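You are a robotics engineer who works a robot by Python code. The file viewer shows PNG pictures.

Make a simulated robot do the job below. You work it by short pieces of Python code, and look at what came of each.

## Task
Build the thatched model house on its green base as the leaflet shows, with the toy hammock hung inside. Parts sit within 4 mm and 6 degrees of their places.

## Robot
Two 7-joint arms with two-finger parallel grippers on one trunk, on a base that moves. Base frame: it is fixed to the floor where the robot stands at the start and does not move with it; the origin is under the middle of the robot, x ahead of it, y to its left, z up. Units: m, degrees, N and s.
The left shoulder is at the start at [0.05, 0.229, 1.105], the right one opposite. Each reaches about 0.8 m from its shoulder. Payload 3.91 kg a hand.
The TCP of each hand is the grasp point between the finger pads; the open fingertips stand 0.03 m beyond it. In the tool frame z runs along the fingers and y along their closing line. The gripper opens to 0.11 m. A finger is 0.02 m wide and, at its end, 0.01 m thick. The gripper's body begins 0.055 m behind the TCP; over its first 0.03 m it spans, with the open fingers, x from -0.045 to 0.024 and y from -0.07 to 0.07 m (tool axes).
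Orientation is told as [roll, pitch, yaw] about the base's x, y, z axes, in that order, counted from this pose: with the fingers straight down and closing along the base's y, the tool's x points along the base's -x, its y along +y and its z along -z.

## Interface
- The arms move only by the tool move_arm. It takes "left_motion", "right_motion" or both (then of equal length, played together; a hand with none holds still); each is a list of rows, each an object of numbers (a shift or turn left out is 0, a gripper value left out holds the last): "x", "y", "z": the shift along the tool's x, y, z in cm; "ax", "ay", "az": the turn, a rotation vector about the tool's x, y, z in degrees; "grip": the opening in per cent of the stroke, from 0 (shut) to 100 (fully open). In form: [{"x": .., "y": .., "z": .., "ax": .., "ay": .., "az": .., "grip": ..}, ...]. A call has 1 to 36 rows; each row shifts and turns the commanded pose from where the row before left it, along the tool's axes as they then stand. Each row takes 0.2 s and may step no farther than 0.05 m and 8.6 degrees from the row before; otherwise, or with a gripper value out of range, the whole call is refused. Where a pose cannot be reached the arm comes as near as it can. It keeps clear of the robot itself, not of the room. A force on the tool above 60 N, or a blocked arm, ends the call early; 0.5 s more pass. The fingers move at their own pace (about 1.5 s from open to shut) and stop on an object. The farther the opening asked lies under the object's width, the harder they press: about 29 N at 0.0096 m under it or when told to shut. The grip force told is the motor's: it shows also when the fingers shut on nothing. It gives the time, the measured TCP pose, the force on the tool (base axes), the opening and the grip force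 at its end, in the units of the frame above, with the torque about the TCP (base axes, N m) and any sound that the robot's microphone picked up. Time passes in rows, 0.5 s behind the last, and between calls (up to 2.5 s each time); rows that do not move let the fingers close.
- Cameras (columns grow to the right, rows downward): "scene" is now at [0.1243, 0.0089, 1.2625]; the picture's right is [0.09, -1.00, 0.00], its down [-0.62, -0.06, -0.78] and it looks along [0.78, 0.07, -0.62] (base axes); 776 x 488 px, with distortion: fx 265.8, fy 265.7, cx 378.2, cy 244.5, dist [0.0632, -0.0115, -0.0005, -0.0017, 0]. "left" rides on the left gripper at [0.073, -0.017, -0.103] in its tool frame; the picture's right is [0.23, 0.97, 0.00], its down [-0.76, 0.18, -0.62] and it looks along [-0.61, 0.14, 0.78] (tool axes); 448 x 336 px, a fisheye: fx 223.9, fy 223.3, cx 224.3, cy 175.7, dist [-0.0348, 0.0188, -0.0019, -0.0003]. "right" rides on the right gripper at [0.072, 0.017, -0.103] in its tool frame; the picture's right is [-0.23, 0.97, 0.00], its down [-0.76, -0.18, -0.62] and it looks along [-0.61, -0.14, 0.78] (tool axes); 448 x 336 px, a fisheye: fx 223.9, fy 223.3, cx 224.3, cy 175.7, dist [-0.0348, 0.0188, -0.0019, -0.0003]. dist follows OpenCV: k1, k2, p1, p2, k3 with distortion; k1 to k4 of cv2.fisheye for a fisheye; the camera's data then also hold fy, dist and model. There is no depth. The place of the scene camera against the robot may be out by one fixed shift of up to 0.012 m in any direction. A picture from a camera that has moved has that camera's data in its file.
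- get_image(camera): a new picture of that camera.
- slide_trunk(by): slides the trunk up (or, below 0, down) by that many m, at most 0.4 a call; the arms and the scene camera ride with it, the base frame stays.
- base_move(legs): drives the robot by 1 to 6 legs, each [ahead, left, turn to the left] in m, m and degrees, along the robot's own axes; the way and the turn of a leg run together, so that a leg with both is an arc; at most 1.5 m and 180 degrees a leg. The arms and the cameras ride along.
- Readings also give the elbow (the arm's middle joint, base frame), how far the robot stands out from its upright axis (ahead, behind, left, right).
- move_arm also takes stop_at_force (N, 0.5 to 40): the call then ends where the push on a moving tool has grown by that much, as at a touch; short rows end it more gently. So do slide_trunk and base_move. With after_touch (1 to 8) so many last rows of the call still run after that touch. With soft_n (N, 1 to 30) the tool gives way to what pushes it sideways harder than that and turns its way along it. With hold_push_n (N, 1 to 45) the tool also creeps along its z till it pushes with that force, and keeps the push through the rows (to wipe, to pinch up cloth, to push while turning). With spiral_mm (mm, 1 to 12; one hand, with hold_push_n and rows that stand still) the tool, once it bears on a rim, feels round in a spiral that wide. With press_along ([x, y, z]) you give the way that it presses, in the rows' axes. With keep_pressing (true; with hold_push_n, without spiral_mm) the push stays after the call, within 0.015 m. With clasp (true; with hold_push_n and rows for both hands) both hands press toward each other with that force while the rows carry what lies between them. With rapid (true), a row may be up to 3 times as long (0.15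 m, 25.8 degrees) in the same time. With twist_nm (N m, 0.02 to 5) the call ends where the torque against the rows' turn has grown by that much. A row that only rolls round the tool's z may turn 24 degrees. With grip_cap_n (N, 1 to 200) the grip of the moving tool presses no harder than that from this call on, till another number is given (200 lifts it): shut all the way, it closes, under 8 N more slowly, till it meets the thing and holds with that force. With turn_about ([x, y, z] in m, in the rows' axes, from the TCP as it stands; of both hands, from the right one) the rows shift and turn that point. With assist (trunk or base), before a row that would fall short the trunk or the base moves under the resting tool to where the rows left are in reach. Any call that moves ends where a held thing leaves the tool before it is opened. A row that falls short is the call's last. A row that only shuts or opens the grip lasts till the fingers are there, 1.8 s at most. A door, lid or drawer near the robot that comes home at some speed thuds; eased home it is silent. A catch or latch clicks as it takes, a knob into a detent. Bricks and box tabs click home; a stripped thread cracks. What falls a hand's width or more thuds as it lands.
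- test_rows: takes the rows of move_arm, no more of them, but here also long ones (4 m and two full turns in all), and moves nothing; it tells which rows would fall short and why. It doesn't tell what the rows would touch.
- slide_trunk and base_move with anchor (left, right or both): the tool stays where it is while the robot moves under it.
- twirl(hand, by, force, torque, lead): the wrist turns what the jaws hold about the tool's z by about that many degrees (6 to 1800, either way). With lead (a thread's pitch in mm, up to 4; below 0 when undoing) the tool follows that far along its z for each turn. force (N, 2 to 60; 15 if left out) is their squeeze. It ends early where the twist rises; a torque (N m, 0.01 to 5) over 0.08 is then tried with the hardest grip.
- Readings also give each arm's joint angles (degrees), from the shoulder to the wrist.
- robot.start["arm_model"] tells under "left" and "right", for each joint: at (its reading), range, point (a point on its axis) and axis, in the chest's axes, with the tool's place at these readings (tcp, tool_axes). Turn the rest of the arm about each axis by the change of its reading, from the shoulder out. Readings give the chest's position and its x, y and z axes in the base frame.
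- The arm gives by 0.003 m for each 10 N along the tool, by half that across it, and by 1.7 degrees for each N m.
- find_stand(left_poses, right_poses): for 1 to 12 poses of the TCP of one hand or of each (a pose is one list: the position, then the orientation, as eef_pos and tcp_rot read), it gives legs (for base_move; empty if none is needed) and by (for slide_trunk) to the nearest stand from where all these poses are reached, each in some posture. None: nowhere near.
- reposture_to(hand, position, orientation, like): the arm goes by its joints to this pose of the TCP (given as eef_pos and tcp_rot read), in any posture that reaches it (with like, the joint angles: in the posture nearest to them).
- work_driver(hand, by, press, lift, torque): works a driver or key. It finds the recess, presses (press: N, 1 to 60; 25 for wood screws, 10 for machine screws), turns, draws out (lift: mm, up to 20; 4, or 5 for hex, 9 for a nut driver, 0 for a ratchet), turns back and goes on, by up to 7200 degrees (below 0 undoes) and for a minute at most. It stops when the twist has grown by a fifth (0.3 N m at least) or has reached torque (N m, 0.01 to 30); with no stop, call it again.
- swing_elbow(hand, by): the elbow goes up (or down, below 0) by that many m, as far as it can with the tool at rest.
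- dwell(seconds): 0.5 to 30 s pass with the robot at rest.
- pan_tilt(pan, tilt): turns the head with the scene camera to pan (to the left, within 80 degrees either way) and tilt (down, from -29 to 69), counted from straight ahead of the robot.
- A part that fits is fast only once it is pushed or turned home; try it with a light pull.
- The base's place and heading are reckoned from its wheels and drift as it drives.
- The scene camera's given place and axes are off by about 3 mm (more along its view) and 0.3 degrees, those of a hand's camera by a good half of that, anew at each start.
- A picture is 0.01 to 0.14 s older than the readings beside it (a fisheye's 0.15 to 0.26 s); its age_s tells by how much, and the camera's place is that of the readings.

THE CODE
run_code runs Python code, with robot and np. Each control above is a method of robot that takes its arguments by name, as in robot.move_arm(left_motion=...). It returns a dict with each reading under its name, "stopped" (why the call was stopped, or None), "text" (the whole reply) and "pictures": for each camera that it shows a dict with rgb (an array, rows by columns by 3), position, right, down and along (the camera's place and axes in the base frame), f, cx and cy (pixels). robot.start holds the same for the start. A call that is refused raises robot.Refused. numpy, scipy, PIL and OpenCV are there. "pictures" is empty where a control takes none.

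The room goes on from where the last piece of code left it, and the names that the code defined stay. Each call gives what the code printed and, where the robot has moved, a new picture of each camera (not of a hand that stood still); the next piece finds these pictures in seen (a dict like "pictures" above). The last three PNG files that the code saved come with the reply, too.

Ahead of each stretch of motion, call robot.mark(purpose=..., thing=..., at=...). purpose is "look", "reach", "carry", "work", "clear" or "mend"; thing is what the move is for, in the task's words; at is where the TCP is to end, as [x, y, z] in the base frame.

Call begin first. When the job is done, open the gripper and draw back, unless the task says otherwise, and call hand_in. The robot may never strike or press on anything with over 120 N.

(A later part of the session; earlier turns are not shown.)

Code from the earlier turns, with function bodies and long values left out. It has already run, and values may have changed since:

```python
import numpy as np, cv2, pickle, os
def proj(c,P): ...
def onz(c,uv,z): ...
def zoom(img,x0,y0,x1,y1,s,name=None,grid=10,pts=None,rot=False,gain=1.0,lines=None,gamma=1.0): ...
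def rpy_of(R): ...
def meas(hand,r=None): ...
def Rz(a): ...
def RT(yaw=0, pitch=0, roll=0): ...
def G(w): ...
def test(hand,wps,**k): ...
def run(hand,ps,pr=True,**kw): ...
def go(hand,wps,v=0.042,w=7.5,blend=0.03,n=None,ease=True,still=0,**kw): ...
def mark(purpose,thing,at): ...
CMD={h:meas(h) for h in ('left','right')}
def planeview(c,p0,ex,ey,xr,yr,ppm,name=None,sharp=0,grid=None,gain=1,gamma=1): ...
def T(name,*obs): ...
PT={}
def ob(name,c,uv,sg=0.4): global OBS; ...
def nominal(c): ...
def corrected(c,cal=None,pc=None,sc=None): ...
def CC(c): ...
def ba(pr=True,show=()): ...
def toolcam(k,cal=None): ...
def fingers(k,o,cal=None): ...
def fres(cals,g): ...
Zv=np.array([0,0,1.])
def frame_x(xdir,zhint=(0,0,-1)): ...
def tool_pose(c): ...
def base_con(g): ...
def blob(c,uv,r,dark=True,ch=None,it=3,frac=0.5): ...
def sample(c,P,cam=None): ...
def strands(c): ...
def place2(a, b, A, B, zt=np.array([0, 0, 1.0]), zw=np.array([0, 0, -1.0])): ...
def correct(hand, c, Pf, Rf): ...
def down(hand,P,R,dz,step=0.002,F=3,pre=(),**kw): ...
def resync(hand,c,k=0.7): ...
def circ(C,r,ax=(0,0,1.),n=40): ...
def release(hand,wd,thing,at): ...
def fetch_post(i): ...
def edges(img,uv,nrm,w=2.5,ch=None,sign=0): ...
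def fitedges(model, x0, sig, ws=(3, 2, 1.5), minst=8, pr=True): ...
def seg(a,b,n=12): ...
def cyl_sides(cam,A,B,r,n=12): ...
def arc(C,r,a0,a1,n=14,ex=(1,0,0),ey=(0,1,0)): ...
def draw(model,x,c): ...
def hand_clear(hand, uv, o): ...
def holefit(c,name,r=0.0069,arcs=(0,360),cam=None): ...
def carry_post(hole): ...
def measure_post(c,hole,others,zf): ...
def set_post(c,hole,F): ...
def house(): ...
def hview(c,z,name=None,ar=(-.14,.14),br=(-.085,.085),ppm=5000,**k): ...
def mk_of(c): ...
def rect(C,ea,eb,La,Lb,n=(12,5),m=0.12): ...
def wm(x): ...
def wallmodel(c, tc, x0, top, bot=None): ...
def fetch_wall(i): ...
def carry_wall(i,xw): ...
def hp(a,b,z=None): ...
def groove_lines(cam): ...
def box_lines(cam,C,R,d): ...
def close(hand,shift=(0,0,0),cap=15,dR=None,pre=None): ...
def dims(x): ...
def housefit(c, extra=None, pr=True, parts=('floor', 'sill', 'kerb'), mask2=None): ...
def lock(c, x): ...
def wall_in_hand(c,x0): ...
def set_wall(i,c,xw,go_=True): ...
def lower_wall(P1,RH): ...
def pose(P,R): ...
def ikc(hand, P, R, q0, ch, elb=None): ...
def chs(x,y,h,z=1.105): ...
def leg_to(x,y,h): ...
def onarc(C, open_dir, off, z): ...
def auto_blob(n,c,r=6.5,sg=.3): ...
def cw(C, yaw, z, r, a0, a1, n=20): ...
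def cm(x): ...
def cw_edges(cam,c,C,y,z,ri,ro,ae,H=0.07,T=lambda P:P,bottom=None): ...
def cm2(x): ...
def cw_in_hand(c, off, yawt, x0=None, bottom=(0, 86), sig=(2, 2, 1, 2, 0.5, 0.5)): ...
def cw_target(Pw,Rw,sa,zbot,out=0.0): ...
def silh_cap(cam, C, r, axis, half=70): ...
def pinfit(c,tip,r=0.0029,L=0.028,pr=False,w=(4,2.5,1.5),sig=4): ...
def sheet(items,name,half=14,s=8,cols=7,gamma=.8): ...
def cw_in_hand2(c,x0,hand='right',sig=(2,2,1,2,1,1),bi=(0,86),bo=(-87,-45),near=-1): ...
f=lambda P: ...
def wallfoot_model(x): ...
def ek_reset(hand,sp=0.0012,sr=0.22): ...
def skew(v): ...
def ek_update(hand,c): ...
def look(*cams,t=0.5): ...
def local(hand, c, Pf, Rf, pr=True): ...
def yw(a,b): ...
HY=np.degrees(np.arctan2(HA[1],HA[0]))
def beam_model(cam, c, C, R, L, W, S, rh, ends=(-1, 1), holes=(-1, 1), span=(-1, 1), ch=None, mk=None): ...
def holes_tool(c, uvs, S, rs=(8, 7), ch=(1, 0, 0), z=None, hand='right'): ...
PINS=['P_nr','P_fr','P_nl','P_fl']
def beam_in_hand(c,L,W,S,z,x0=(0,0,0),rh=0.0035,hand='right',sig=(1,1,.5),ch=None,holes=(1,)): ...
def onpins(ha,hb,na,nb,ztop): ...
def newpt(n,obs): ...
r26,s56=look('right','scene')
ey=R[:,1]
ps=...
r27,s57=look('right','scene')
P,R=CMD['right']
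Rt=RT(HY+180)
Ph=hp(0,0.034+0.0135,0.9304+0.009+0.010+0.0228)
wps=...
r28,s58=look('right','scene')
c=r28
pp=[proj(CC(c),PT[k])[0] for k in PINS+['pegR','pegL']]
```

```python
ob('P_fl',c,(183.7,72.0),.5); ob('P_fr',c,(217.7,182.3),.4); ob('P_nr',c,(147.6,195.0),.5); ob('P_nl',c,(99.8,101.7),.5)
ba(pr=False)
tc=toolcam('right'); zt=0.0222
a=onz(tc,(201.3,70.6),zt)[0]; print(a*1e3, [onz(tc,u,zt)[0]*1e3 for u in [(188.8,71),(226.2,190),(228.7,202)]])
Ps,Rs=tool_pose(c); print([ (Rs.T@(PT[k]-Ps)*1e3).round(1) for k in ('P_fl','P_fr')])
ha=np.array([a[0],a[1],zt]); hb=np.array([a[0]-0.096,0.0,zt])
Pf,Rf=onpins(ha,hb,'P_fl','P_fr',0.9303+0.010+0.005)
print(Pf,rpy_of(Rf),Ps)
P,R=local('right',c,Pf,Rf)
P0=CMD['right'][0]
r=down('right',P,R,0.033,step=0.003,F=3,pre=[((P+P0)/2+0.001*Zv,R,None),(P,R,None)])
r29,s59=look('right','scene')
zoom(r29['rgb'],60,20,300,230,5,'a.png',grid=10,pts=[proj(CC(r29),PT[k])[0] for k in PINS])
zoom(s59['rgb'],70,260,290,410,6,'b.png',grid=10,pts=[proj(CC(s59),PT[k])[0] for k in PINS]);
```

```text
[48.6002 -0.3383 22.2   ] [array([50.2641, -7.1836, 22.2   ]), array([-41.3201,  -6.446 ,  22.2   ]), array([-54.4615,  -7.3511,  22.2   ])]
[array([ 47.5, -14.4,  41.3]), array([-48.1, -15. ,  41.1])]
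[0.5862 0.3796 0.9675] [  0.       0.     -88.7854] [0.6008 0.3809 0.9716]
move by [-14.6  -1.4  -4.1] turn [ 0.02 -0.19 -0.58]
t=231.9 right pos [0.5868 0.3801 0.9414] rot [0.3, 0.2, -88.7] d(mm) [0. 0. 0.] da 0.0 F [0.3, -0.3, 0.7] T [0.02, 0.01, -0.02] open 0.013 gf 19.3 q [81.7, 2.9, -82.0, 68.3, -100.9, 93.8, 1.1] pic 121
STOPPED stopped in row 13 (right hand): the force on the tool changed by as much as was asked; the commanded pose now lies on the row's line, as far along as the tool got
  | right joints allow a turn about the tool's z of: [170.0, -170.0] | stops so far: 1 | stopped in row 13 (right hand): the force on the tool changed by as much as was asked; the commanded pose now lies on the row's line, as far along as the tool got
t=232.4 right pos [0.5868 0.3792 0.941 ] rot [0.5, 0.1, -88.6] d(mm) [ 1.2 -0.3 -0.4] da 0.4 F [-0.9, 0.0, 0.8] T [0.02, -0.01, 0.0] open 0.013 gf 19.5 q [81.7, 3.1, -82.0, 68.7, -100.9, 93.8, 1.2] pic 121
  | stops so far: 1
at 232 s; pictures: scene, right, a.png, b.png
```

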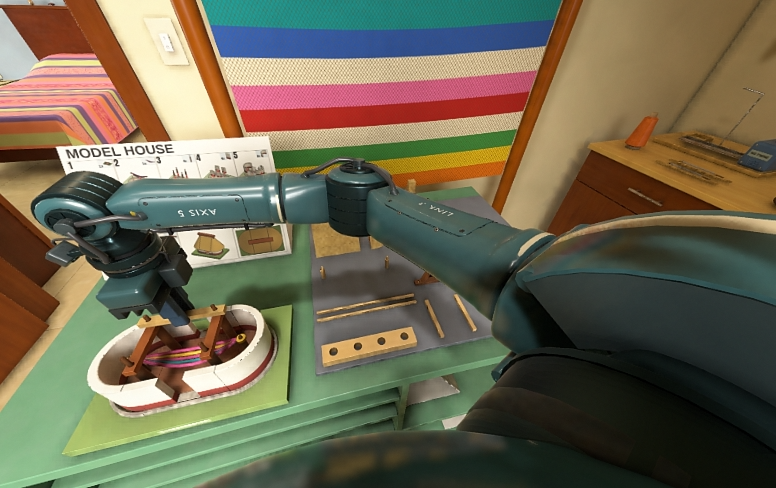

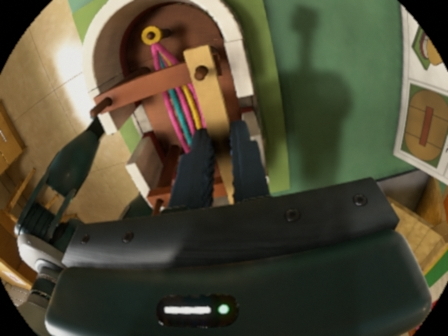

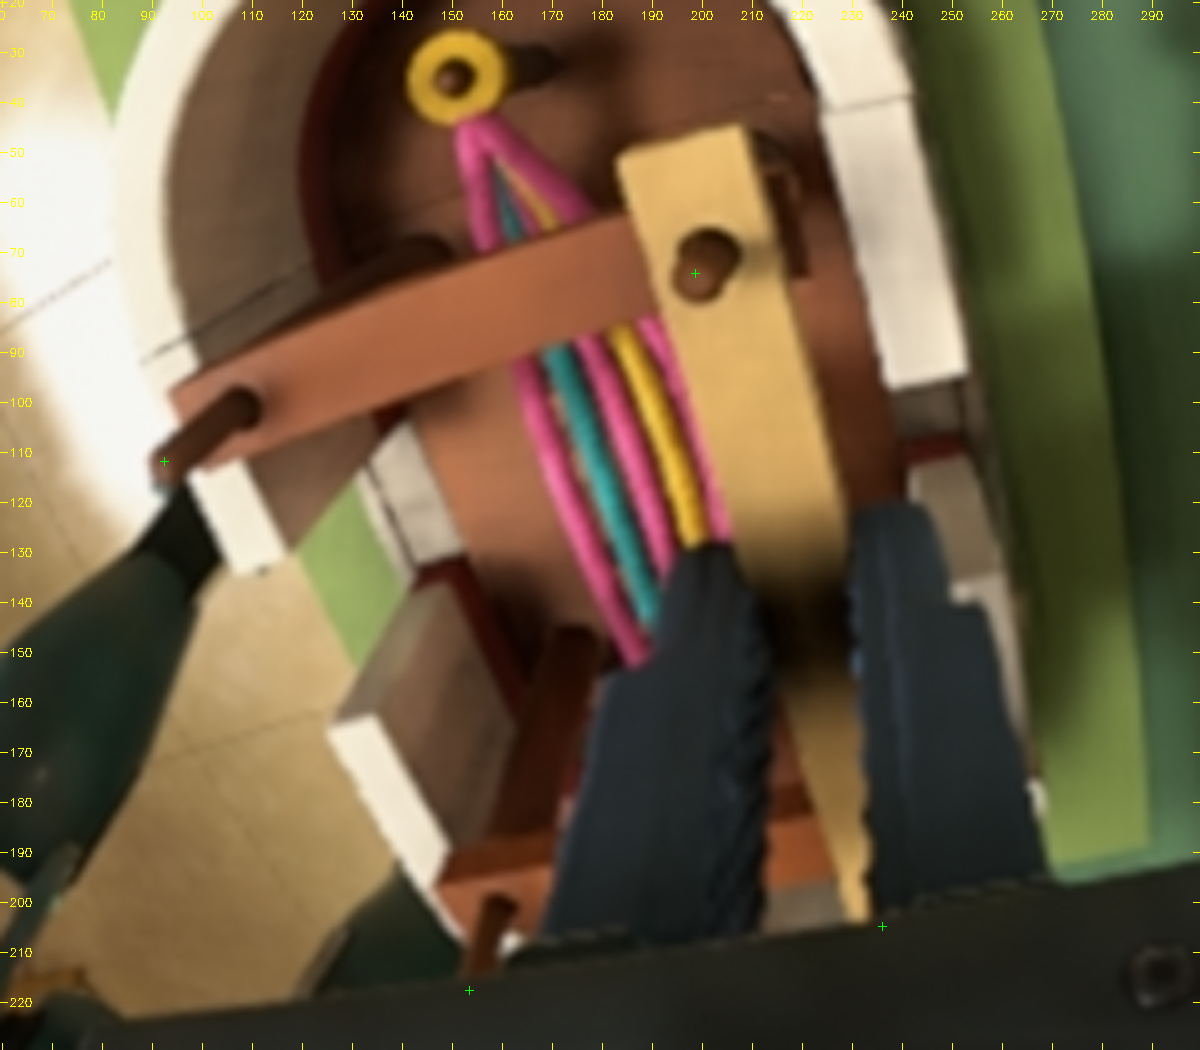

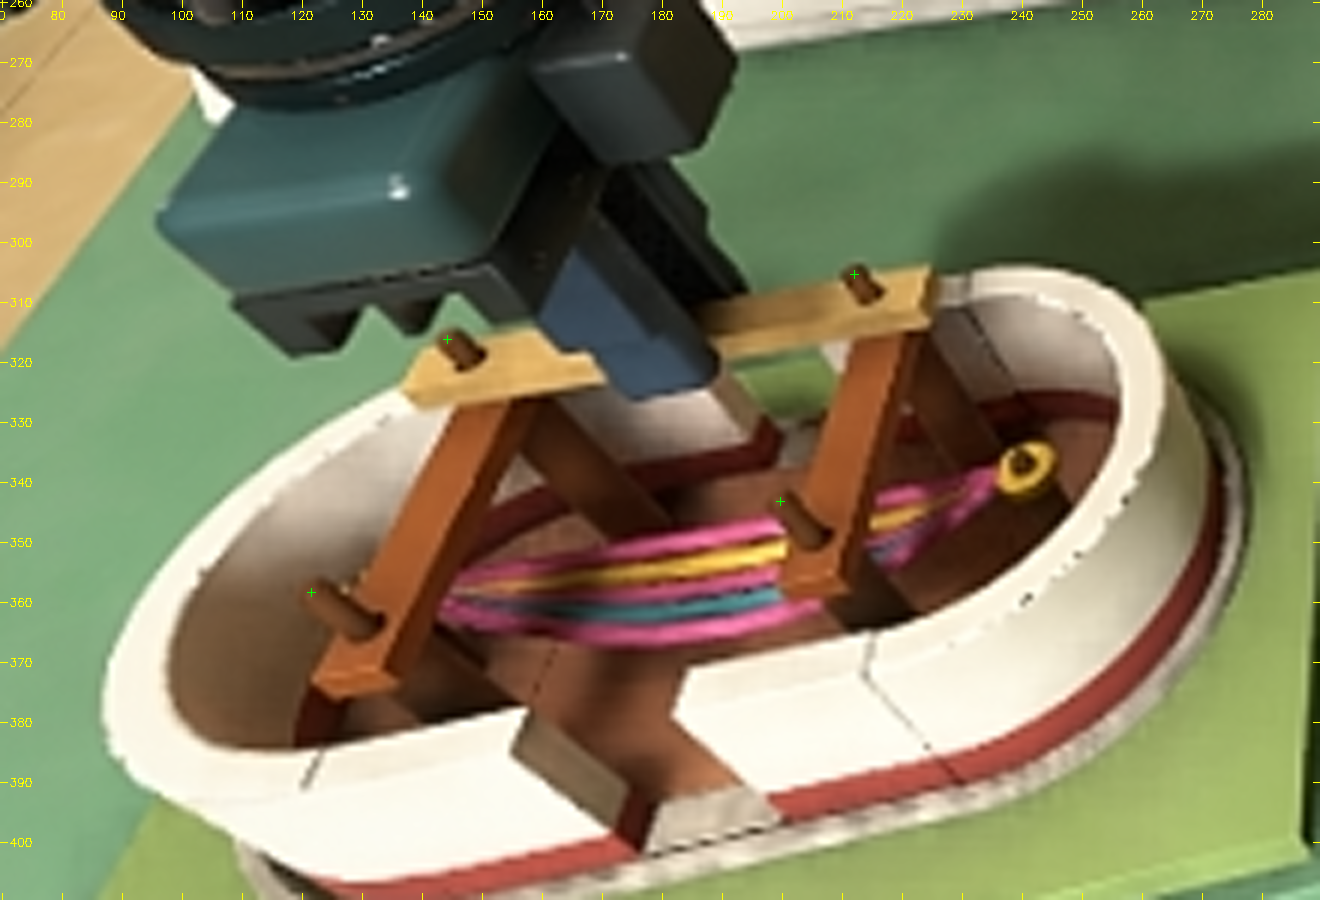

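```python
P,R=CMD['right']
A_=np.array([0.647,-0.1744,0]); B_=np.array([0.6155,-0.2956,0]); u_=(B_-A_)/np.linalg.norm(B_-A_); y2p=yw(B_,A_)%360; Rp=RT(y2p); n_=Rp[:,1]; print(y2p,n_,Rp[:,0])
Gp=(A_+B_)/2+0.023*u_+0.013*n_
g=G(0.030)
wps=[(P+0.05*Zv,R,g),(np.array([0.62,0.15,0.995]),RT(268),g),(np.array([0.635,-0.12,0.965]),RT(259),g),(np.r_[Gp[:2],0.925],Rp,g),(np.r_[Gp[:2],0.868],Rp,g)]
print(test('right',wps)['text'])
release('right',0.028,'wall plate',P+0.05*Zv)
mark('reach','wall plate',np.r_[Gp[:2],0.842])
r=go('right',wps)
r30,s60=look('right','scene')
zoom(r30['rgb'],100,0,380,230,5,'a.png',grid=10,pts=[proj(CC(r30),PT[k])[0] for k in ['wp2a','wp2b','tr2a','tr2b']]);
```

```text
255.43109757699943 [ 0.9678 -0.2515  0.    ] [0.2515 0.9678 0.    ]
20 rows: every row is in reach
every row is in reach
t=237.4 right pos [ 0.6388 -0.2601  0.8683] rot [0.2, 0.0, -104.5] d(mm) [0.8 0.4 0.3] da 0.2 F [-0.7, -1.6, -1.0] T [0.01, -0.03, -0.02] open 0.0303 gf 0.0 q [64.1, 108.2, -89.8, 107.8, -89.9, 64.1, -47.8] pic 123
  | right joints allow a turn about the tool's z of: [220.0, -120.0] | stops so far: 1
t=237.9 right pos [ 0.6391 -0.2596  0.8682] rot [0.2, 0.0, -104.5] d(mm) [1.1 0.9 0.2] da 0.2 F [0.1, -0.2, -0.1] T [-0.01, 0.0, 0.03] open 0.0303 gf 0.1 q [64.1, 108.1, -89.8, 107.8, -90.0, 64.1, -47.7] pic 123
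  | stops so far: 1
at 238 s; pictures: scene, right, a.png
```

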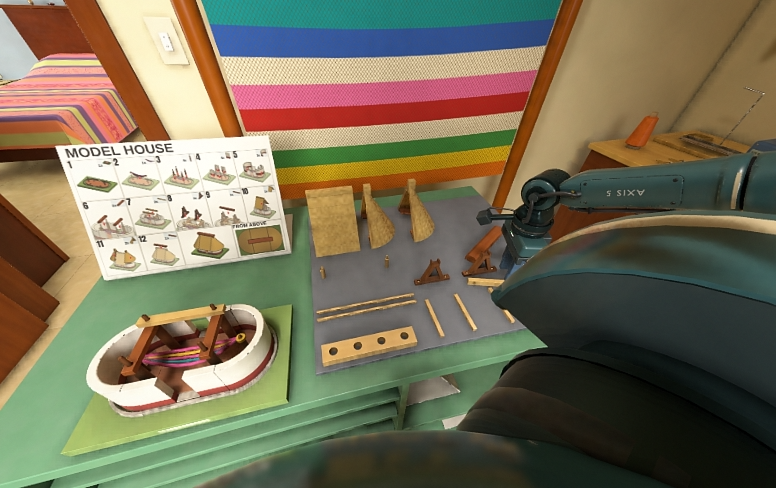

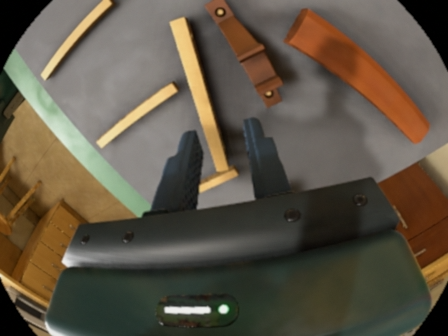

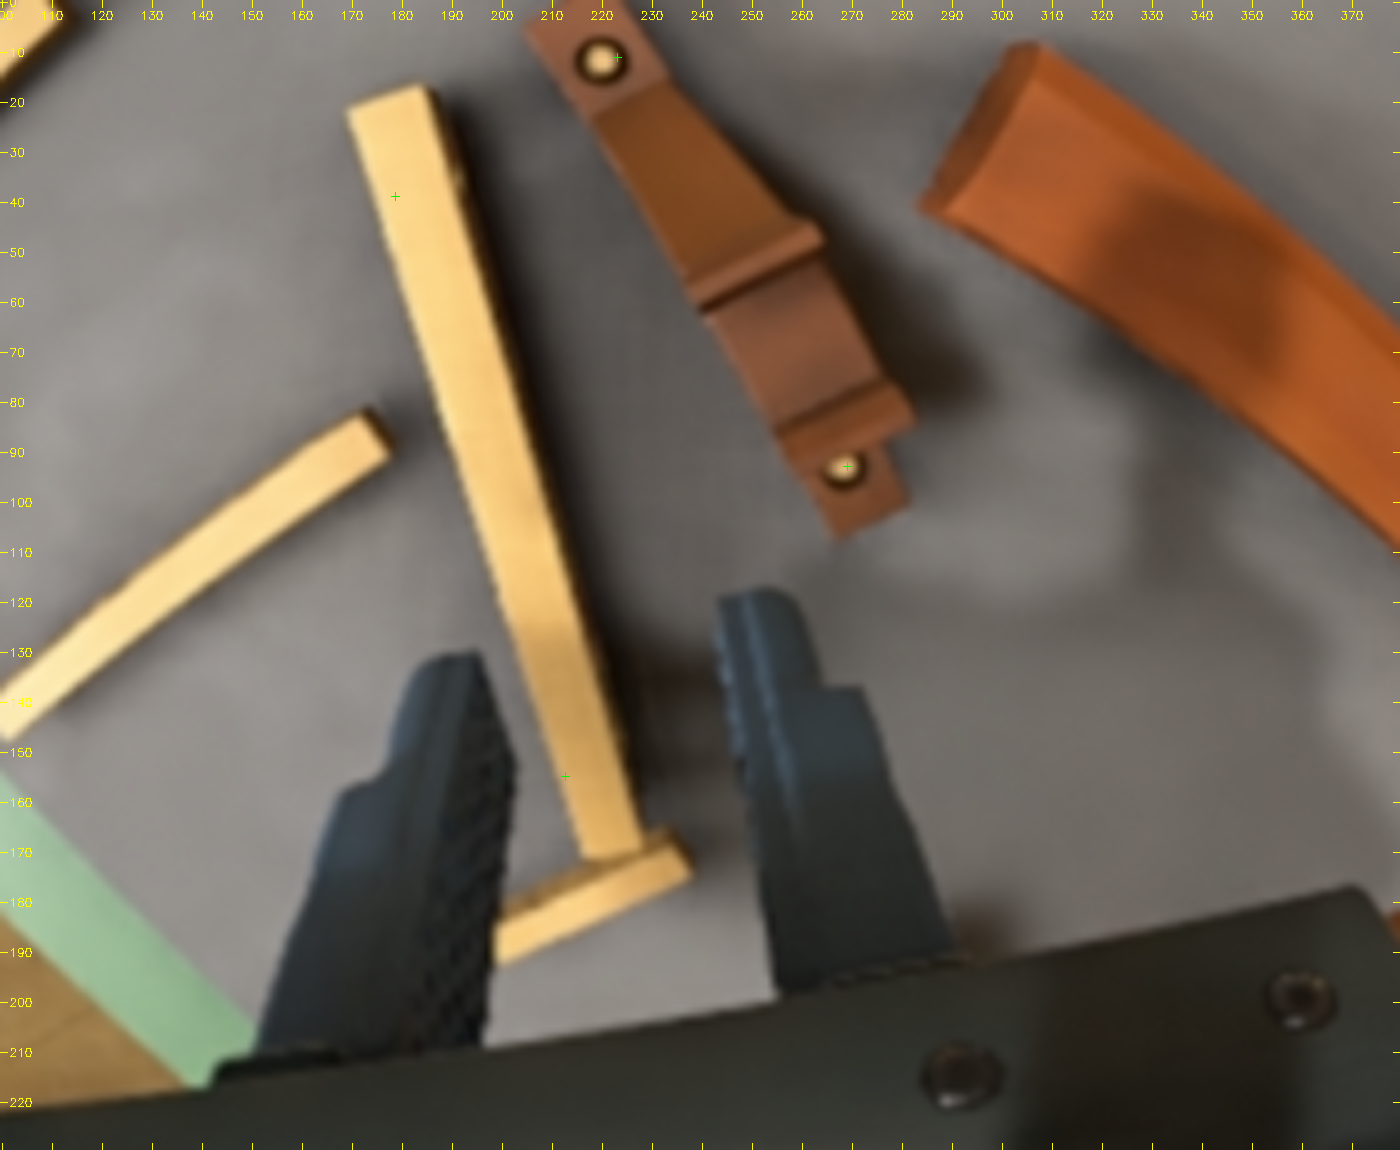

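```python
c=r30
ob('tr2a',c,(220.0,11.6),.3); ob('tr2b',c,(268.2,93.0),.4); ba(show=('tr2a','tr2b'))
Ps,Rs=tool_pose(c); tc=toolcam('right'); cam=CC(c); print(Ps,rpy_of(Rs))
for n,u,z in [('top near L',(168.9,21.7),.822),('top far L',(184.5,16.2),.822),('top near R',(216.2,171.3),.822),('top far R',(227.8,169.5),.822),('near mid',(199,120),.822),('far mid',(213,117),.822),
              ('truss near L',(204.3,6),.816),('truss near R',(267.3,107.8),.816),('stick3',(177.6,90.5),.816),('stick4',(232.5,167.8),.816),('stick4',(199,186),.816)]:
    X=onz(cam,u,z)[0]; print(n,X.round(4),(Rs.T@(X-Ps)*1e3).round(1))
```

```text
scene [-1.85  0.5  -0.8   0.35 -0.02 -0.08] +- [0.63 0.64 1.02 0.08 0.05 0.05]
left [-4.05  0.88  3.67 -0.14  0.05 -0.1 ] +- [0.35 0.24 0.82 0.07 0.07 0.06]
right [-2.01  0.44 -0.5  -0.29  0.15  0.05] +- [0.33 0.27 0.79 0.07 0.06 0.06]
stands {0: [0.84, -0.17, 0.04], 1: [-0.16, 0.3, 0.07], 2: [-1.94, 0.4, -0.12], 3: [-0.97, 0.49, -0.35], 4: [0.0, 0.0, 0.0]}
sp2 [0.7352 0.0045 0.8468] +- [0.5 0.5 1. ] [(7, [-0.0, 0.0]), (5, [0.1, 0.6]), (8, [-0.7, -0.2]), (10, [0.1, 0.2]), (11, [-0.0, 0.1]), (99, [0.4, -1.3])]
e2_far [ 0.7662 -0.0183  0.8553] +- [0.4 0.6 1.5] [(11, [0.1, -0.1]), (10, [-1.6, -1.7]), (12, [0.0, 0.0])]
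tr2a [ 0.6761 -0.1848  0.8164] +- [0.5 0.4 1.1] [(115, [-0.2, -0.1]), (72, [-0.1, -0.3]), (116, [0.4, -0.2]), (125, [0.0, 0.0])]
tr2b [ 0.6796 -0.2526  0.8162] +- [0.5 0.4 1. ] [(115, [-0.2, -0.0]), (72, [0.3, 0.1]), (116, [-0.3, -0.0]), (107, [-0.2, 0.3]), (125, [0.1, -0.0])]
[ 0.6384 -0.2591  0.8681] [   0.1491   -0.28   -104.5606]
top near L [ 0.6451 -0.1745  0.822 ] [ 83.8 -14.9  45.6]
top far L [ 0.6554 -0.1768  0.822 ] [84.2 -4.3 45.7]
top near R [ 0.6143 -0.2944  0.822 ] [-40.  -14.5  46.2]
top far R [ 0.6238 -0.2973  0.822 ] [-40.4  -4.6  46.3]
near mid [ 0.626  -0.2469  0.822 ] [  8.9 -15.2  46. ]
far mid [ 0.6362 -0.2497  0.822 ] [ 8.8 -4.6 46. ]
truss near L [ 0.6692 -0.1763  0.816 ] [88.1  8.9 51.7]
truss near R [ 0.6743 -0.2634  0.816 ] [ 5.2 35.8 52.2]
stick3 [ 0.6227 -0.2206  0.816 ] [ 33.6 -25.   51.9]
stick4 [ 0.6263 -0.3017  0.816 ] [-44.   -1.1  52.3]
stick4 [ 0.5895 -0.3061  0.816 ] [-57.6 -35.6  52.3]
at 238 s; pictures: none, as the robot has not moved
```

```python
P0,R=CMD['right']; ey=R[:,1]; wd=0.024
def at(yf,h): # near finger's inner edge yf mm from the plate's far foot, h mm over the mat
    return P0+ey*((-4.6+yf)*1e-3+wd/2)-Zv*(0.016+0.014-h*1e-3)
mark('reach','wall plate',at(-13,10))
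ps=[(at(-13,h),R,G(wd)) for h in (25,20,15,11.5,10,10)]
r=run('right',ps,stop_at_force=4)
if not r['stopped']:
    mark('work','wall plate',at(3.5,15.7))
    r=run('right',[(at(*q),R,None) for q in [(-10.3,10.2),(-8.7,11.7),(-7.1,13),(-5,14.2),(-3,15),(-0.7,15.5),(1.6,15.8),(3.5,15.7)]],stop_at_force=4)
r31,s61=look('right','scene')
zoom(r31['rgb'],100,0,380,230,5,'a.png',grid=10);
```

```text
t=239.3 right pos [ 0.6338 -0.2577  0.8489] rot [0.2, 0.0, -104.5] d(mm) [1.1 1.  0.8] da 0.2 F [-0.5, 0.0, -0.3] T [-0.03, 0.03, 0.01] open 0.0239 gf 0.0 q [62.5, 107.0, -92.3, 107.5, -91.1, 60.3, -46.7] pic 125
  | right joints allow a turn about the tool's z of: [220.0, -120.0] | stops so far: 1
t=241.3 right pos [ 0.65   -0.2625  0.8547] rot [0.2, 0.0, -104.5] d(mm) [1.3 0.4 0.9] da 0.2 F [0.6, 0.2, 0.1] T [0.01, 0.0, -0.03] open 0.0239 gf 0.0 q [63.0, 105.4, -90.7, 104.2, -89.7, 62.2, -48.8] pic 125
  | right joints allow a turn about the tool's z of: [220.0, -120.0] | stops so far: 1
t=241.8 right pos [ 0.6501 -0.2625  0.8546] rot [0.2, 0.0, -104.5] d(mm) [1.4 0.4 0.8] da 0.2 F [0.4, 0.0, -0.8] T [0.01, 0.0, 0.02] open 0.0239 gf 0.0 q [63.0, 105.4, -90.7, 104.2, -89.7, 62.2, -48.8] pic 125
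  | stops so far: 1
at 242 s; pictures: scene, right, a.png
```

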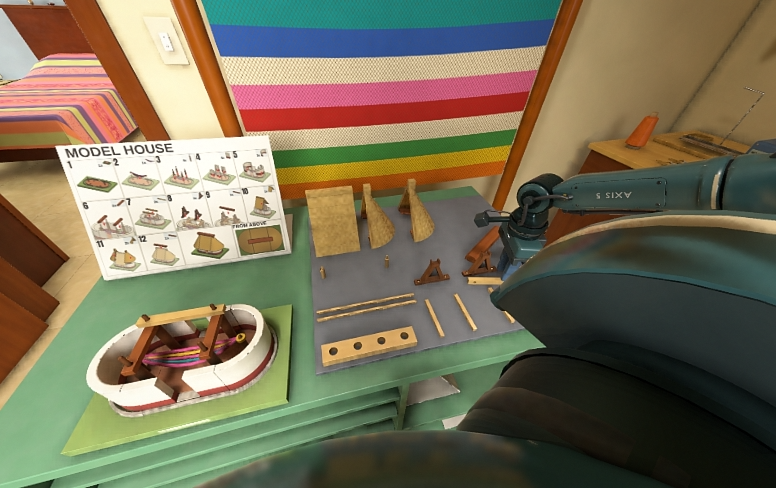

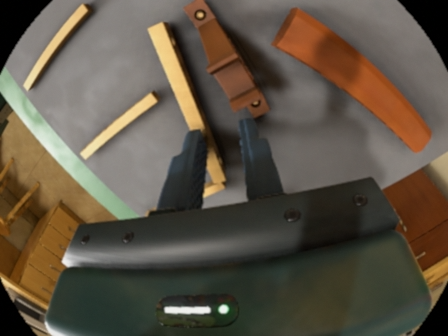

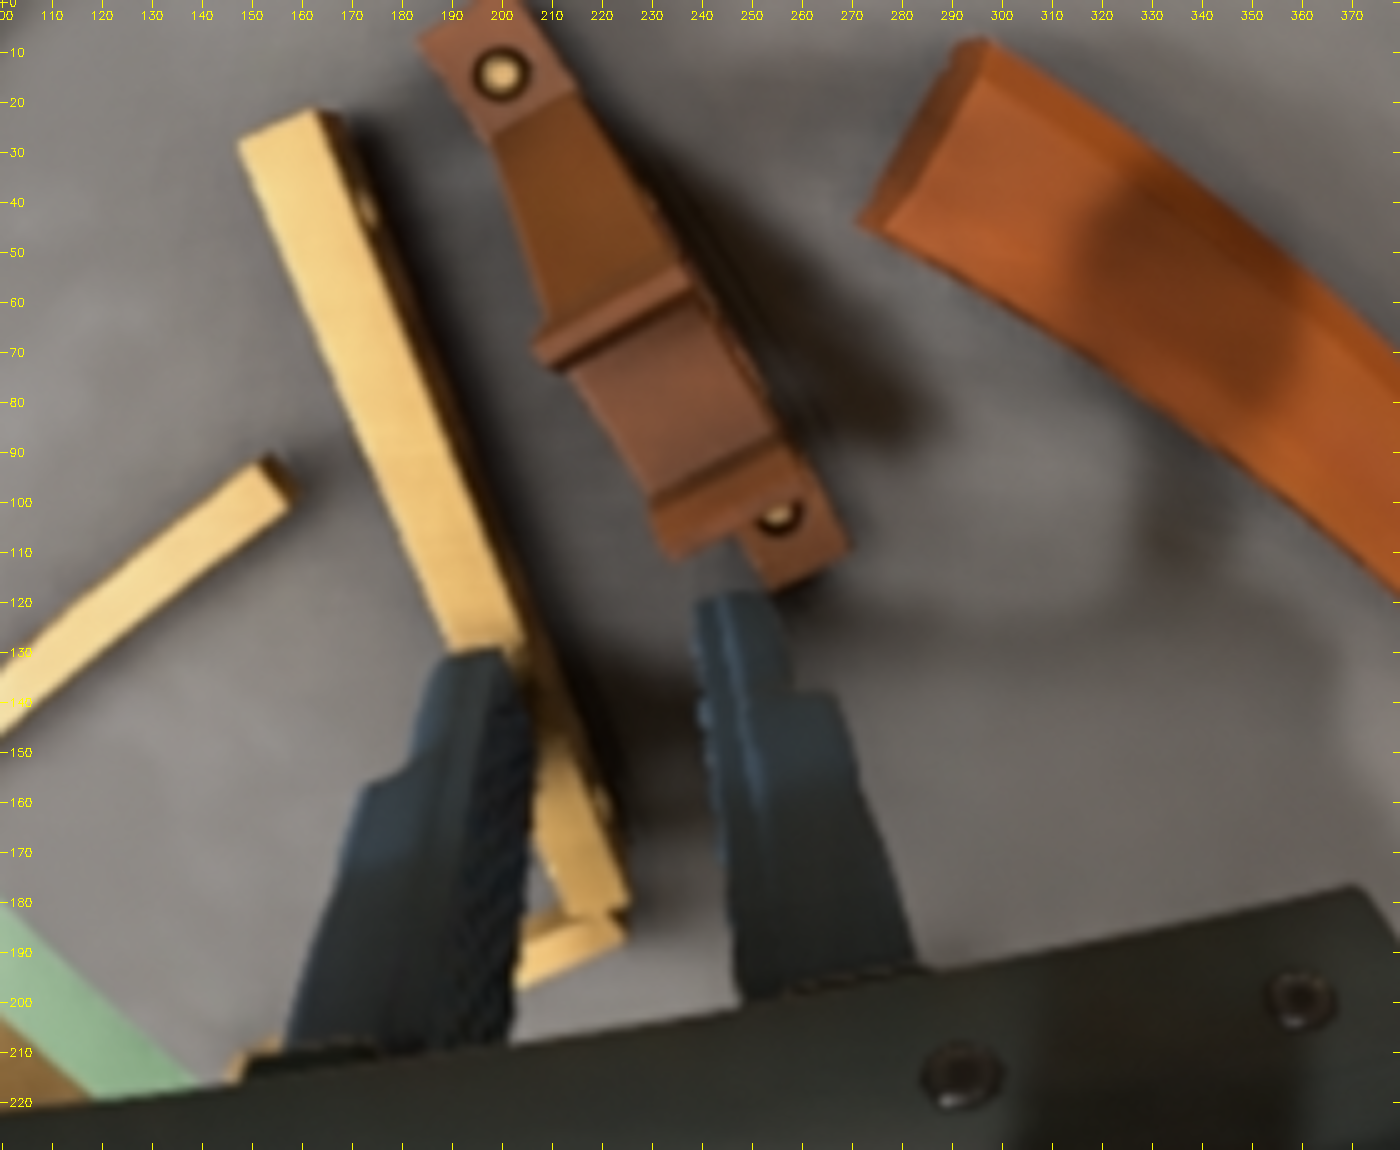

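```python
c=r31
ob('tr2a',c,(199.9,14.4),.3); ob('tr2b',c,(255.3,102.3),.4); ba(pr=False)
Ps,Rs=tool_pose(c); tc=toolcam('right'); cam=CC(c); print(Ps,rpy_of(Rs))
Q={}
for n,u,z in [('top near L',(147.2,27.8),.822),('top far L',(162.8,21.1),.822),('top near R',(213.5,183.3),.822),('top far R',(225.2,180.3),.822),('near mid',(185.5,120),.822),('far mid',(199.5,115),.822),
              ('truss near L',(183,7.6),.816),('truss near R',(255,118.5),.816),('stick3a',(157.6,101),.816),('stick3b',(151,92),.816),('stick4 end',(220,183),.816),('stick4 end2',(225.3,187.3),.816),('stick4',(203,191.5),.816)]:
    X=onz(cam,u,z)[0]; Q[n]=X; print(n,X.round(4),(Rs.T@(X-Ps)*1e3).round(1))
print(np.linalg.norm(Q['top near L']-Q['top near R']), yw(Q['top far R'],Q['top far L'])%360, yw(Q['top near R'],Q['top near L'])%360)
zoom(c['rgb'],135,10,235,200,7,'a.png',grid=5);
```

```text
[ 0.6494 -0.2621  0.8537] [   0.0959   -0.1453 -104.635 ]
top near L [ 0.6461 -0.175   0.822 ] [ 83.5 -25.3  31.5]
top far L [ 0.656 -0.177  0.822] [ 84.1 -15.1  31.5]
top near R [ 0.6232 -0.2972  0.822 ] [-40.5 -16.5  31.8]
top far R [ 0.6329 -0.2988  0.822 ] [-39.6  -6.7  31.8]
near mid [ 0.6337 -0.2404  0.822 ] [ 17.1 -20.7  31.6]
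far mid [ 0.6437 -0.2418  0.822 ] [ 18.3 -10.7  31.6]
truss near L [ 0.6695 -0.1753  0.816 ] [89.2 -2.6 37.5]
truss near R [ 0.6743 -0.2637  0.816 ] [ 4.8 24.5 37.7]
stick3a [ 0.6225 -0.2202  0.816 ] [ 33.8 -36.7  37.6]
stick3b [ 0.6223 -0.2123  0.816 ] [ 41.4 -38.9  37.5]
stick4 end [ 0.6255 -0.3039  0.816 ] [-46.4 -12.7  37.8]
stick4 end2 [ 0.6271 -0.3102  0.816 ] [-52.1  -9.4  37.8]
stick4 [ 0.6079 -0.3056  0.816 ] [-52.5 -29.2  37.8]
0.12433760000022254 259.2423878261386 259.4171692780722
at 242 s; pictures: a.png
```

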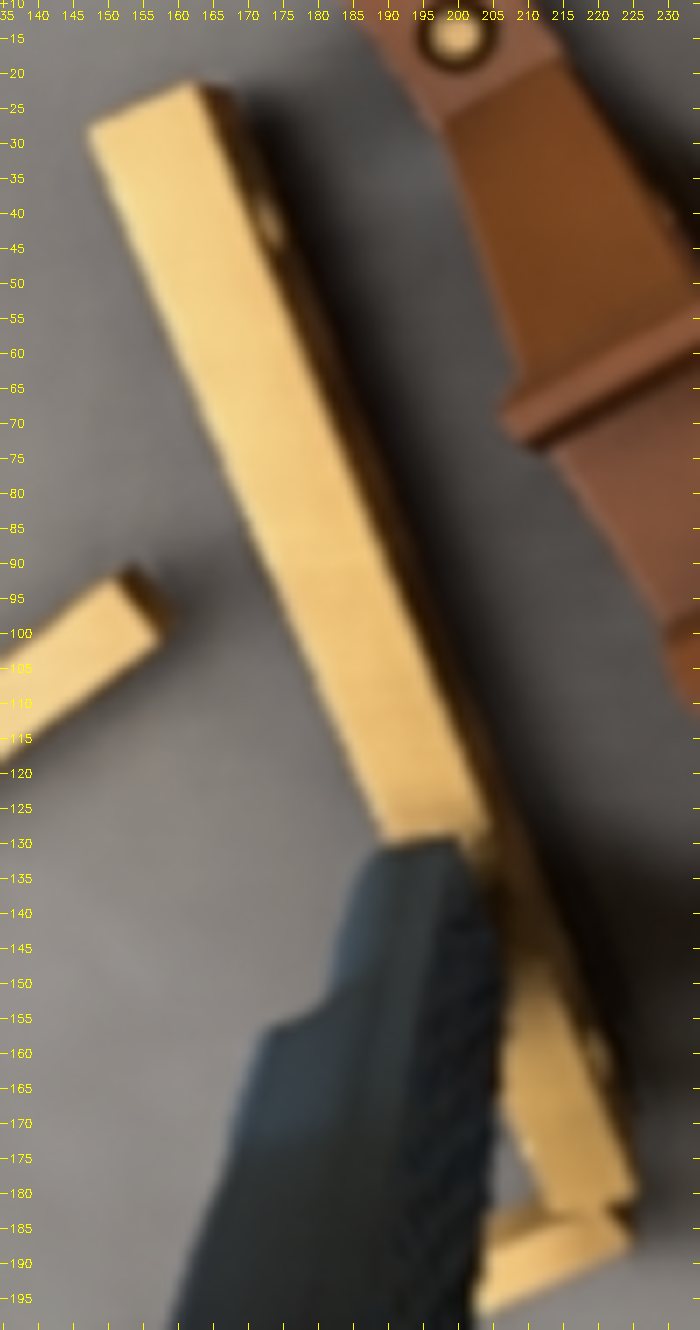

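```python
yq=259.3; Rq=RT(yq); eq=Rq[:,1]; xq=Rq[:,0]
mid=(Q['top near L']+Q['top near R'])/2
edge=mid-0.016*xq           # point of the near top edge under the finger
Pf=edge+eq*(0.0032+wd/2); Pf[2]=0.822+0.030+0.002
P,R=local('right',c,Pf,Rq)
mark('mend','wall plate',P-0.002*Zv)
r=down('right',P,R,0.005,step=0.00125,F=1.5,pre=[(P,R,None)])
if r['stopped']:
    P,R=CMD['right']; rr=np.hypot(3.2,14); a0=-np.degrees(np.arctan2(3.2,14))
    ps=[(P,R,None)]+[(P-R[:,1]*(rr*np.sin(np.radians(a))+3.2)*1e-3+Zv*(rr*np.cos(np.radians(a))-14)*1e-3,R,None) for a in np.linspace(a0,40,9)[1:]]
    mark('work','wall plate',ps[-1][0])
    r=run('right',ps,hold_push_n=2.5)
    print(r['text'][-400:])
    CMD['right']=(np.r_[CMD['right'][0][:2],meas('right')[0][2]],R)
r32,s62=look('right','scene')
zoom(r32['rgb'],100,0,380,230,5,'a.png',grid=10);
```

```text
move by [-2.8  7.4  0.3] turn [0.16 0.06 3.93]
t=243.4 right pos [ 0.6477 -0.2553  0.8535] rot [-0.3, -0.1, -100.9] d(mm) [0. 0. 0.] da 0.0 F [0.9, -0.2, 0.3] T [0.01, -0.02, -0.01] open 0.0239 gf 0.1 q [62.6, 104.9, -90.3, 105.0, -89.9, 62.5, -51.2] pic 127
STOPPED stopped in row 5 (right hand): the force on the tool changed by as much as was asked; the commanded pose now lies on the row's line, as far along as the tool got
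  | right joints allow a turn about the tool's z of: [220.0, -120.0] | stops so far: 1 | stopped in row 5 (right hand): the force on the tool changed by as much as was asked; the commanded pose now lies on the row's line, as far along as the tool got
t=245.6 right pos [ 0.6345 -0.2543  0.8493] rot [-0.3, 0.0, -100.9] d(mm) [0. 0. 0.] da 0.0 F [-0.2, -0.4, -0.4] T [0.0, -0.02, -0.01] open 0.0239 gf 0.1 q [61.8, 106.3, -91.2, 107.6, -90.8, 61.0, -49.8] pic 127
  | right joints allow a turn about the tool's z of: [220.0, -120.0] | stops so far: 1
 -49.8]
right_elbow: [0.4, -0.3676, 1.1846]
right joints allow a turn about the tool's z of: [220.0, -120.0]
trunk travel left (down, up): [-0.375, 0.128]
robot x, y, heading: [0.1604, 0.111, 27.7]
stands out: [0.362, 0.295, 0.6, 0.599]
chest position: [0.1583, 0.1096, 1.1539]
chest axes: [[0.8826, 0.4701, 0.0], [-0.4701, 0.8826, 0.0], [0.0, 0.0, 1.0]]
head pan, tilt: [-38.0, 42.0]
stops so far: 1
t=246.2 right pos [ 0.6345 -0.2545  0.8493] rot [-0.3, -0.1, -100.9] d(mm) [ 0.  -0.2  0. ] da 0.4 F [0.4, 0.5, -0.5] T [0.01, 0.01, 0.0] open 0.0239 gf 0.0 q [61.8, 106.3, -91.1, 107.6, -90.9, 61.0, -49.8] pic 127
  | stops so far: 1
at 246 s; pictures: scene, right, a.png
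```

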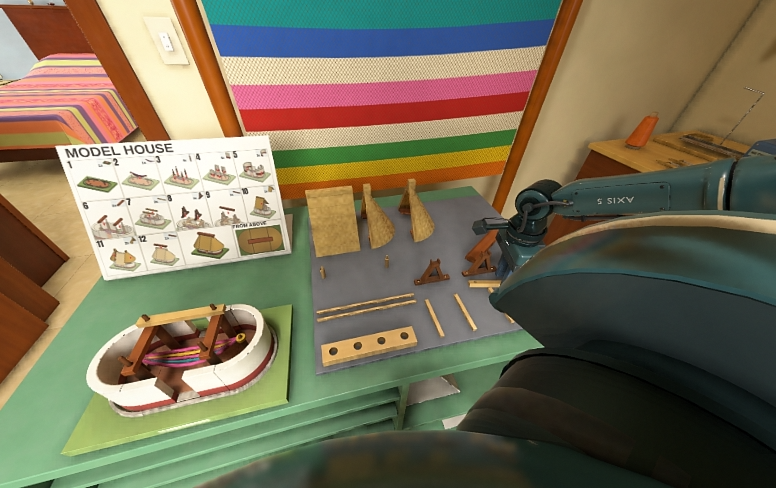

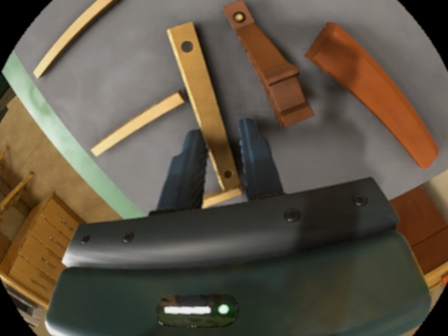

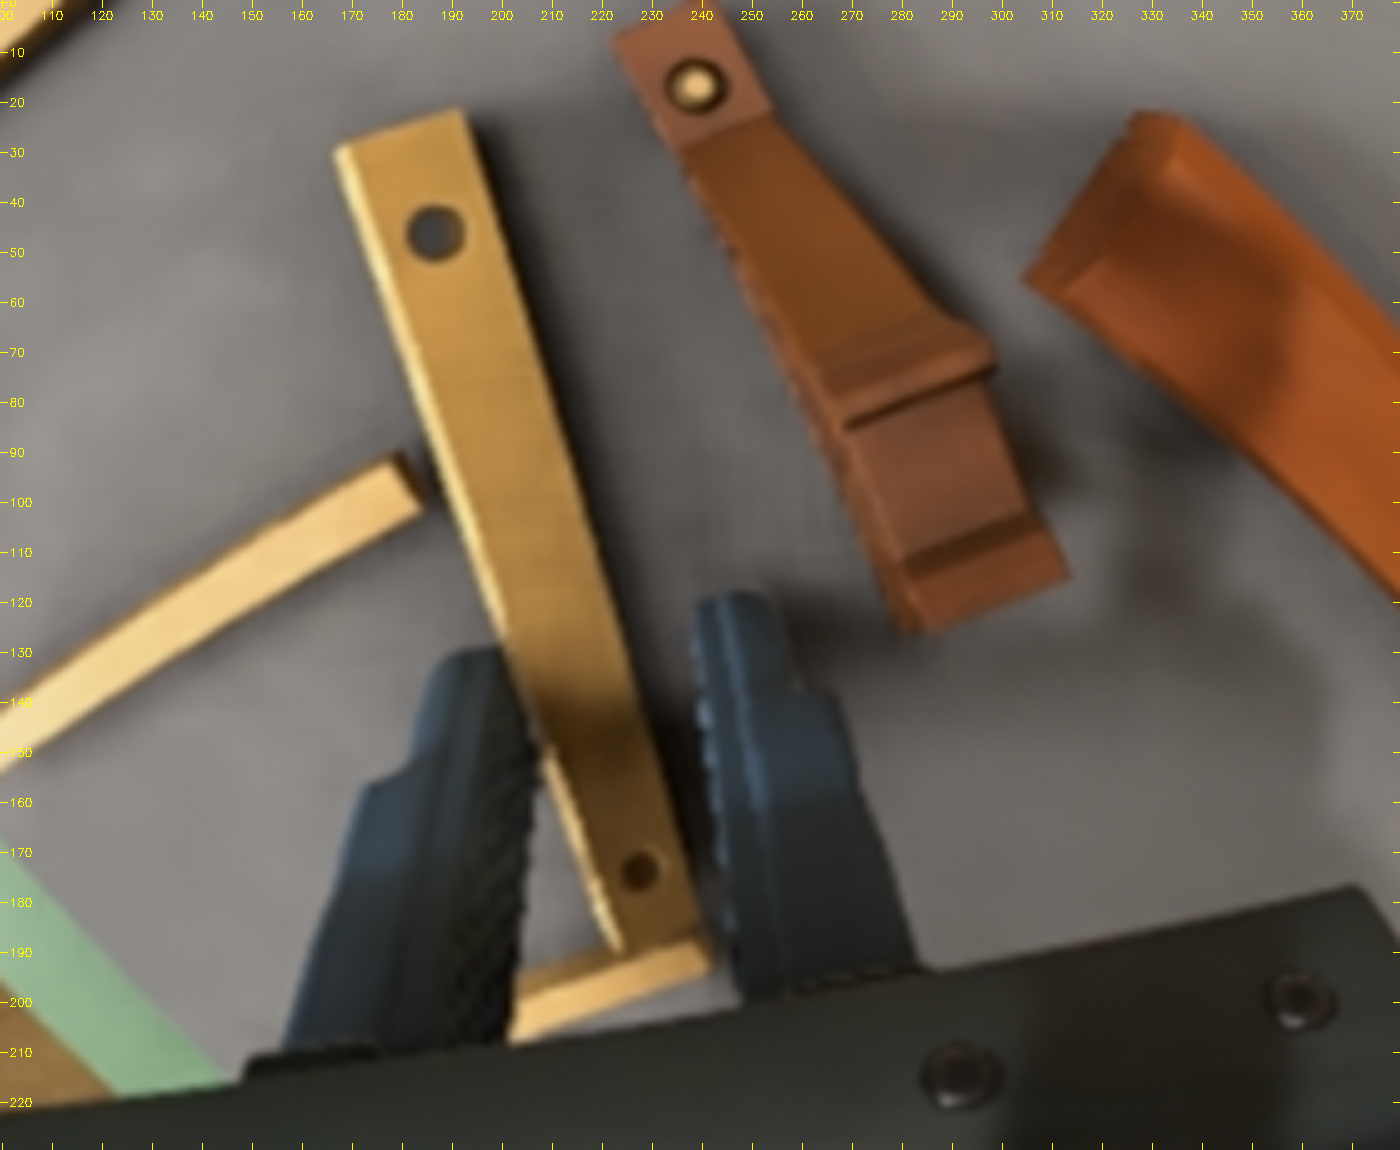

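```python
H,U=holes_tool(r32,[(186.7,46.3),(227.6,174)],0.096,rs=(8,5.3))
P,R=CMD['right']
dy=(H[0][1]+H[1][1])/2-0.0037
mark('reach','wall plate',P+R[:,1]*dy-0.009*Zv)
r=run('right',[(P+R[:,1]*dy*k,R,None) for k in (0.4,0.75,1)],stop_at_force=4)
r33,s63=look('right','scene')
zoom(r33['rgb'],100,0,380,230,5,'a.png',grid=10);
```

```text
uv [[186.5, 46.2], [227.2, 173.9]] z by spacing 28.9 holes [[64.43, -5.58, 28.94], [-31.55, -3.35, 28.94]]
t=247.1 right pos [ 0.6262 -0.2494  0.8493] rot [-0.3, -0.1, -100.9] d(mm) [-0.2  3.1 -0. ] da 0.4 F [-0.4, -0.2, 0.0] T [-0.01, -0.02, -0.01] open 0.0239 gf 0.0 q [61.4, 107.4, -91.4, 109.5, -91.5, 60.4, -48.7] pic 129
  | right joints allow a turn about the tool's z of: [220.0, -120.0] | stops so far: 1
t=247.6 right pos [ 0.6263 -0.2495  0.8493] rot [-0.3, -0.1, -100.9] d(mm) [-0.1  3.  -0. ] da 0.4 F [0.4, -0.5, 0.5] T [0.01, 0.0, 0.0] open 0.0239 gf 0.1 q [61.4, 107.4, -91.4, 109.5, -91.5, 60.4, -48.8] pic 129
  | stops so far: 1
at 248 s; pictures: scene, right, a.png
```

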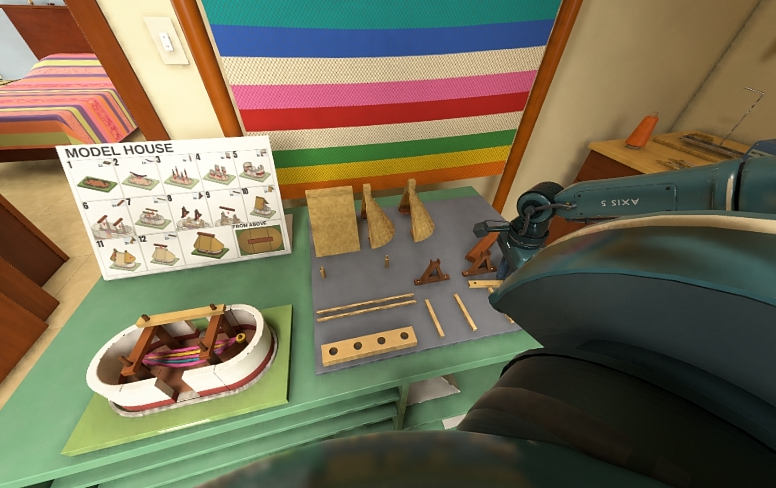

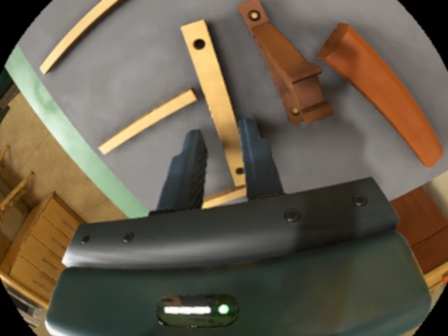

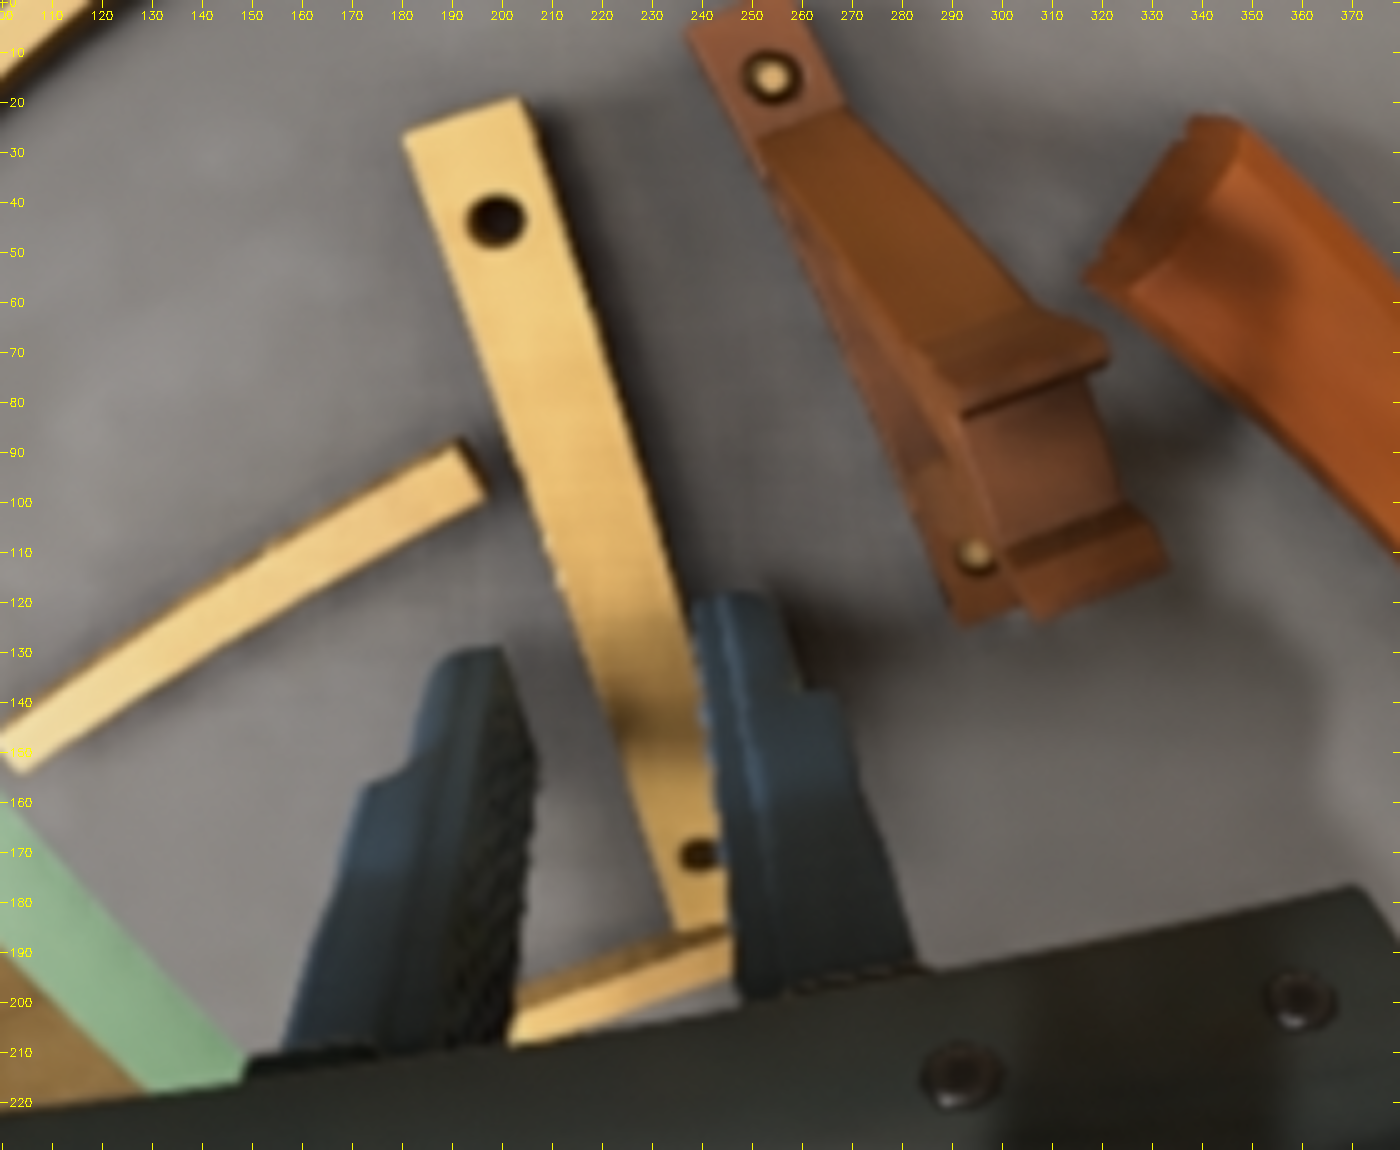

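```python
c=r33; tc=toolcam('right')
ua,_=blob(c,(198.8,43.8),8.5,ch=(1,0,0)); ub=np.array([239.4,170.7])
for z in (0.030,0.031,0.032): 
    a=onz(tc,ua,z)[0]; b=onz(tc,ub,z)[0]; print(z,a*1e3,b*1e3,np.linalg.norm(a-b))
z=0.0312; a=onz(tc,ua,z)[0]; b=onz(tc,ub,z)[0]
P,R=CMD['right']; d=a-b; ang=np.degrees(np.arctan2(d[1],d[0])); g_=b+d/np.linalg.norm(d)*0.038
R1=R@Rz(ang); P1=P+R@np.r_[g_[:2],0]; print(ang,g_)
r=run('right',[(P1-0.001*Zv,R1,None),(P1-0.004*Zv,R1,None),(P1-0.0068*Zv,R1,None),(P1-0.009*Zv,R1,None)],stop_at_force=3)
r34,s64=look('right','scene')
H,U=holes_tool(r34,[proj(tc,np.array([.058,0,.0222]))[0],proj(tc,np.array([-.038,0,.0222]))[0]],0.096,rs=(8.7,5.7))
zoom(r34['rgb'],130,0,330,230,5,'a.png',grid=10,pts=U);
```

```text
0.03 [63.8455  1.4331 30.    ] [-31.415    6.0468  30.    ] 0.0953721913995762
0.031 [63.7959  1.3131 31.    ] [-32.1794   5.9615  31.    ] 0.09608777289358472
0.032 [63.7462  1.1932 32.    ] [-32.9438   5.8761  32.    ] 0.0968033543875933
-2.7728204584669247 [0.0056 0.0041 0.0312]
Traceback (most recent call last):
  File "code129", line 8, in <module>
    r=run('right',[(P1-0.001*Zv,R1,None),(P1-0.004*Zv,R1,None),(P1-0.0068*Zv,R1,None),(P1-0.009*Zv,R1,None)],stop_at_force=3)
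TypeError: 'numpy.float64' object is not callable
at 249 s; pictures: scene, right
```

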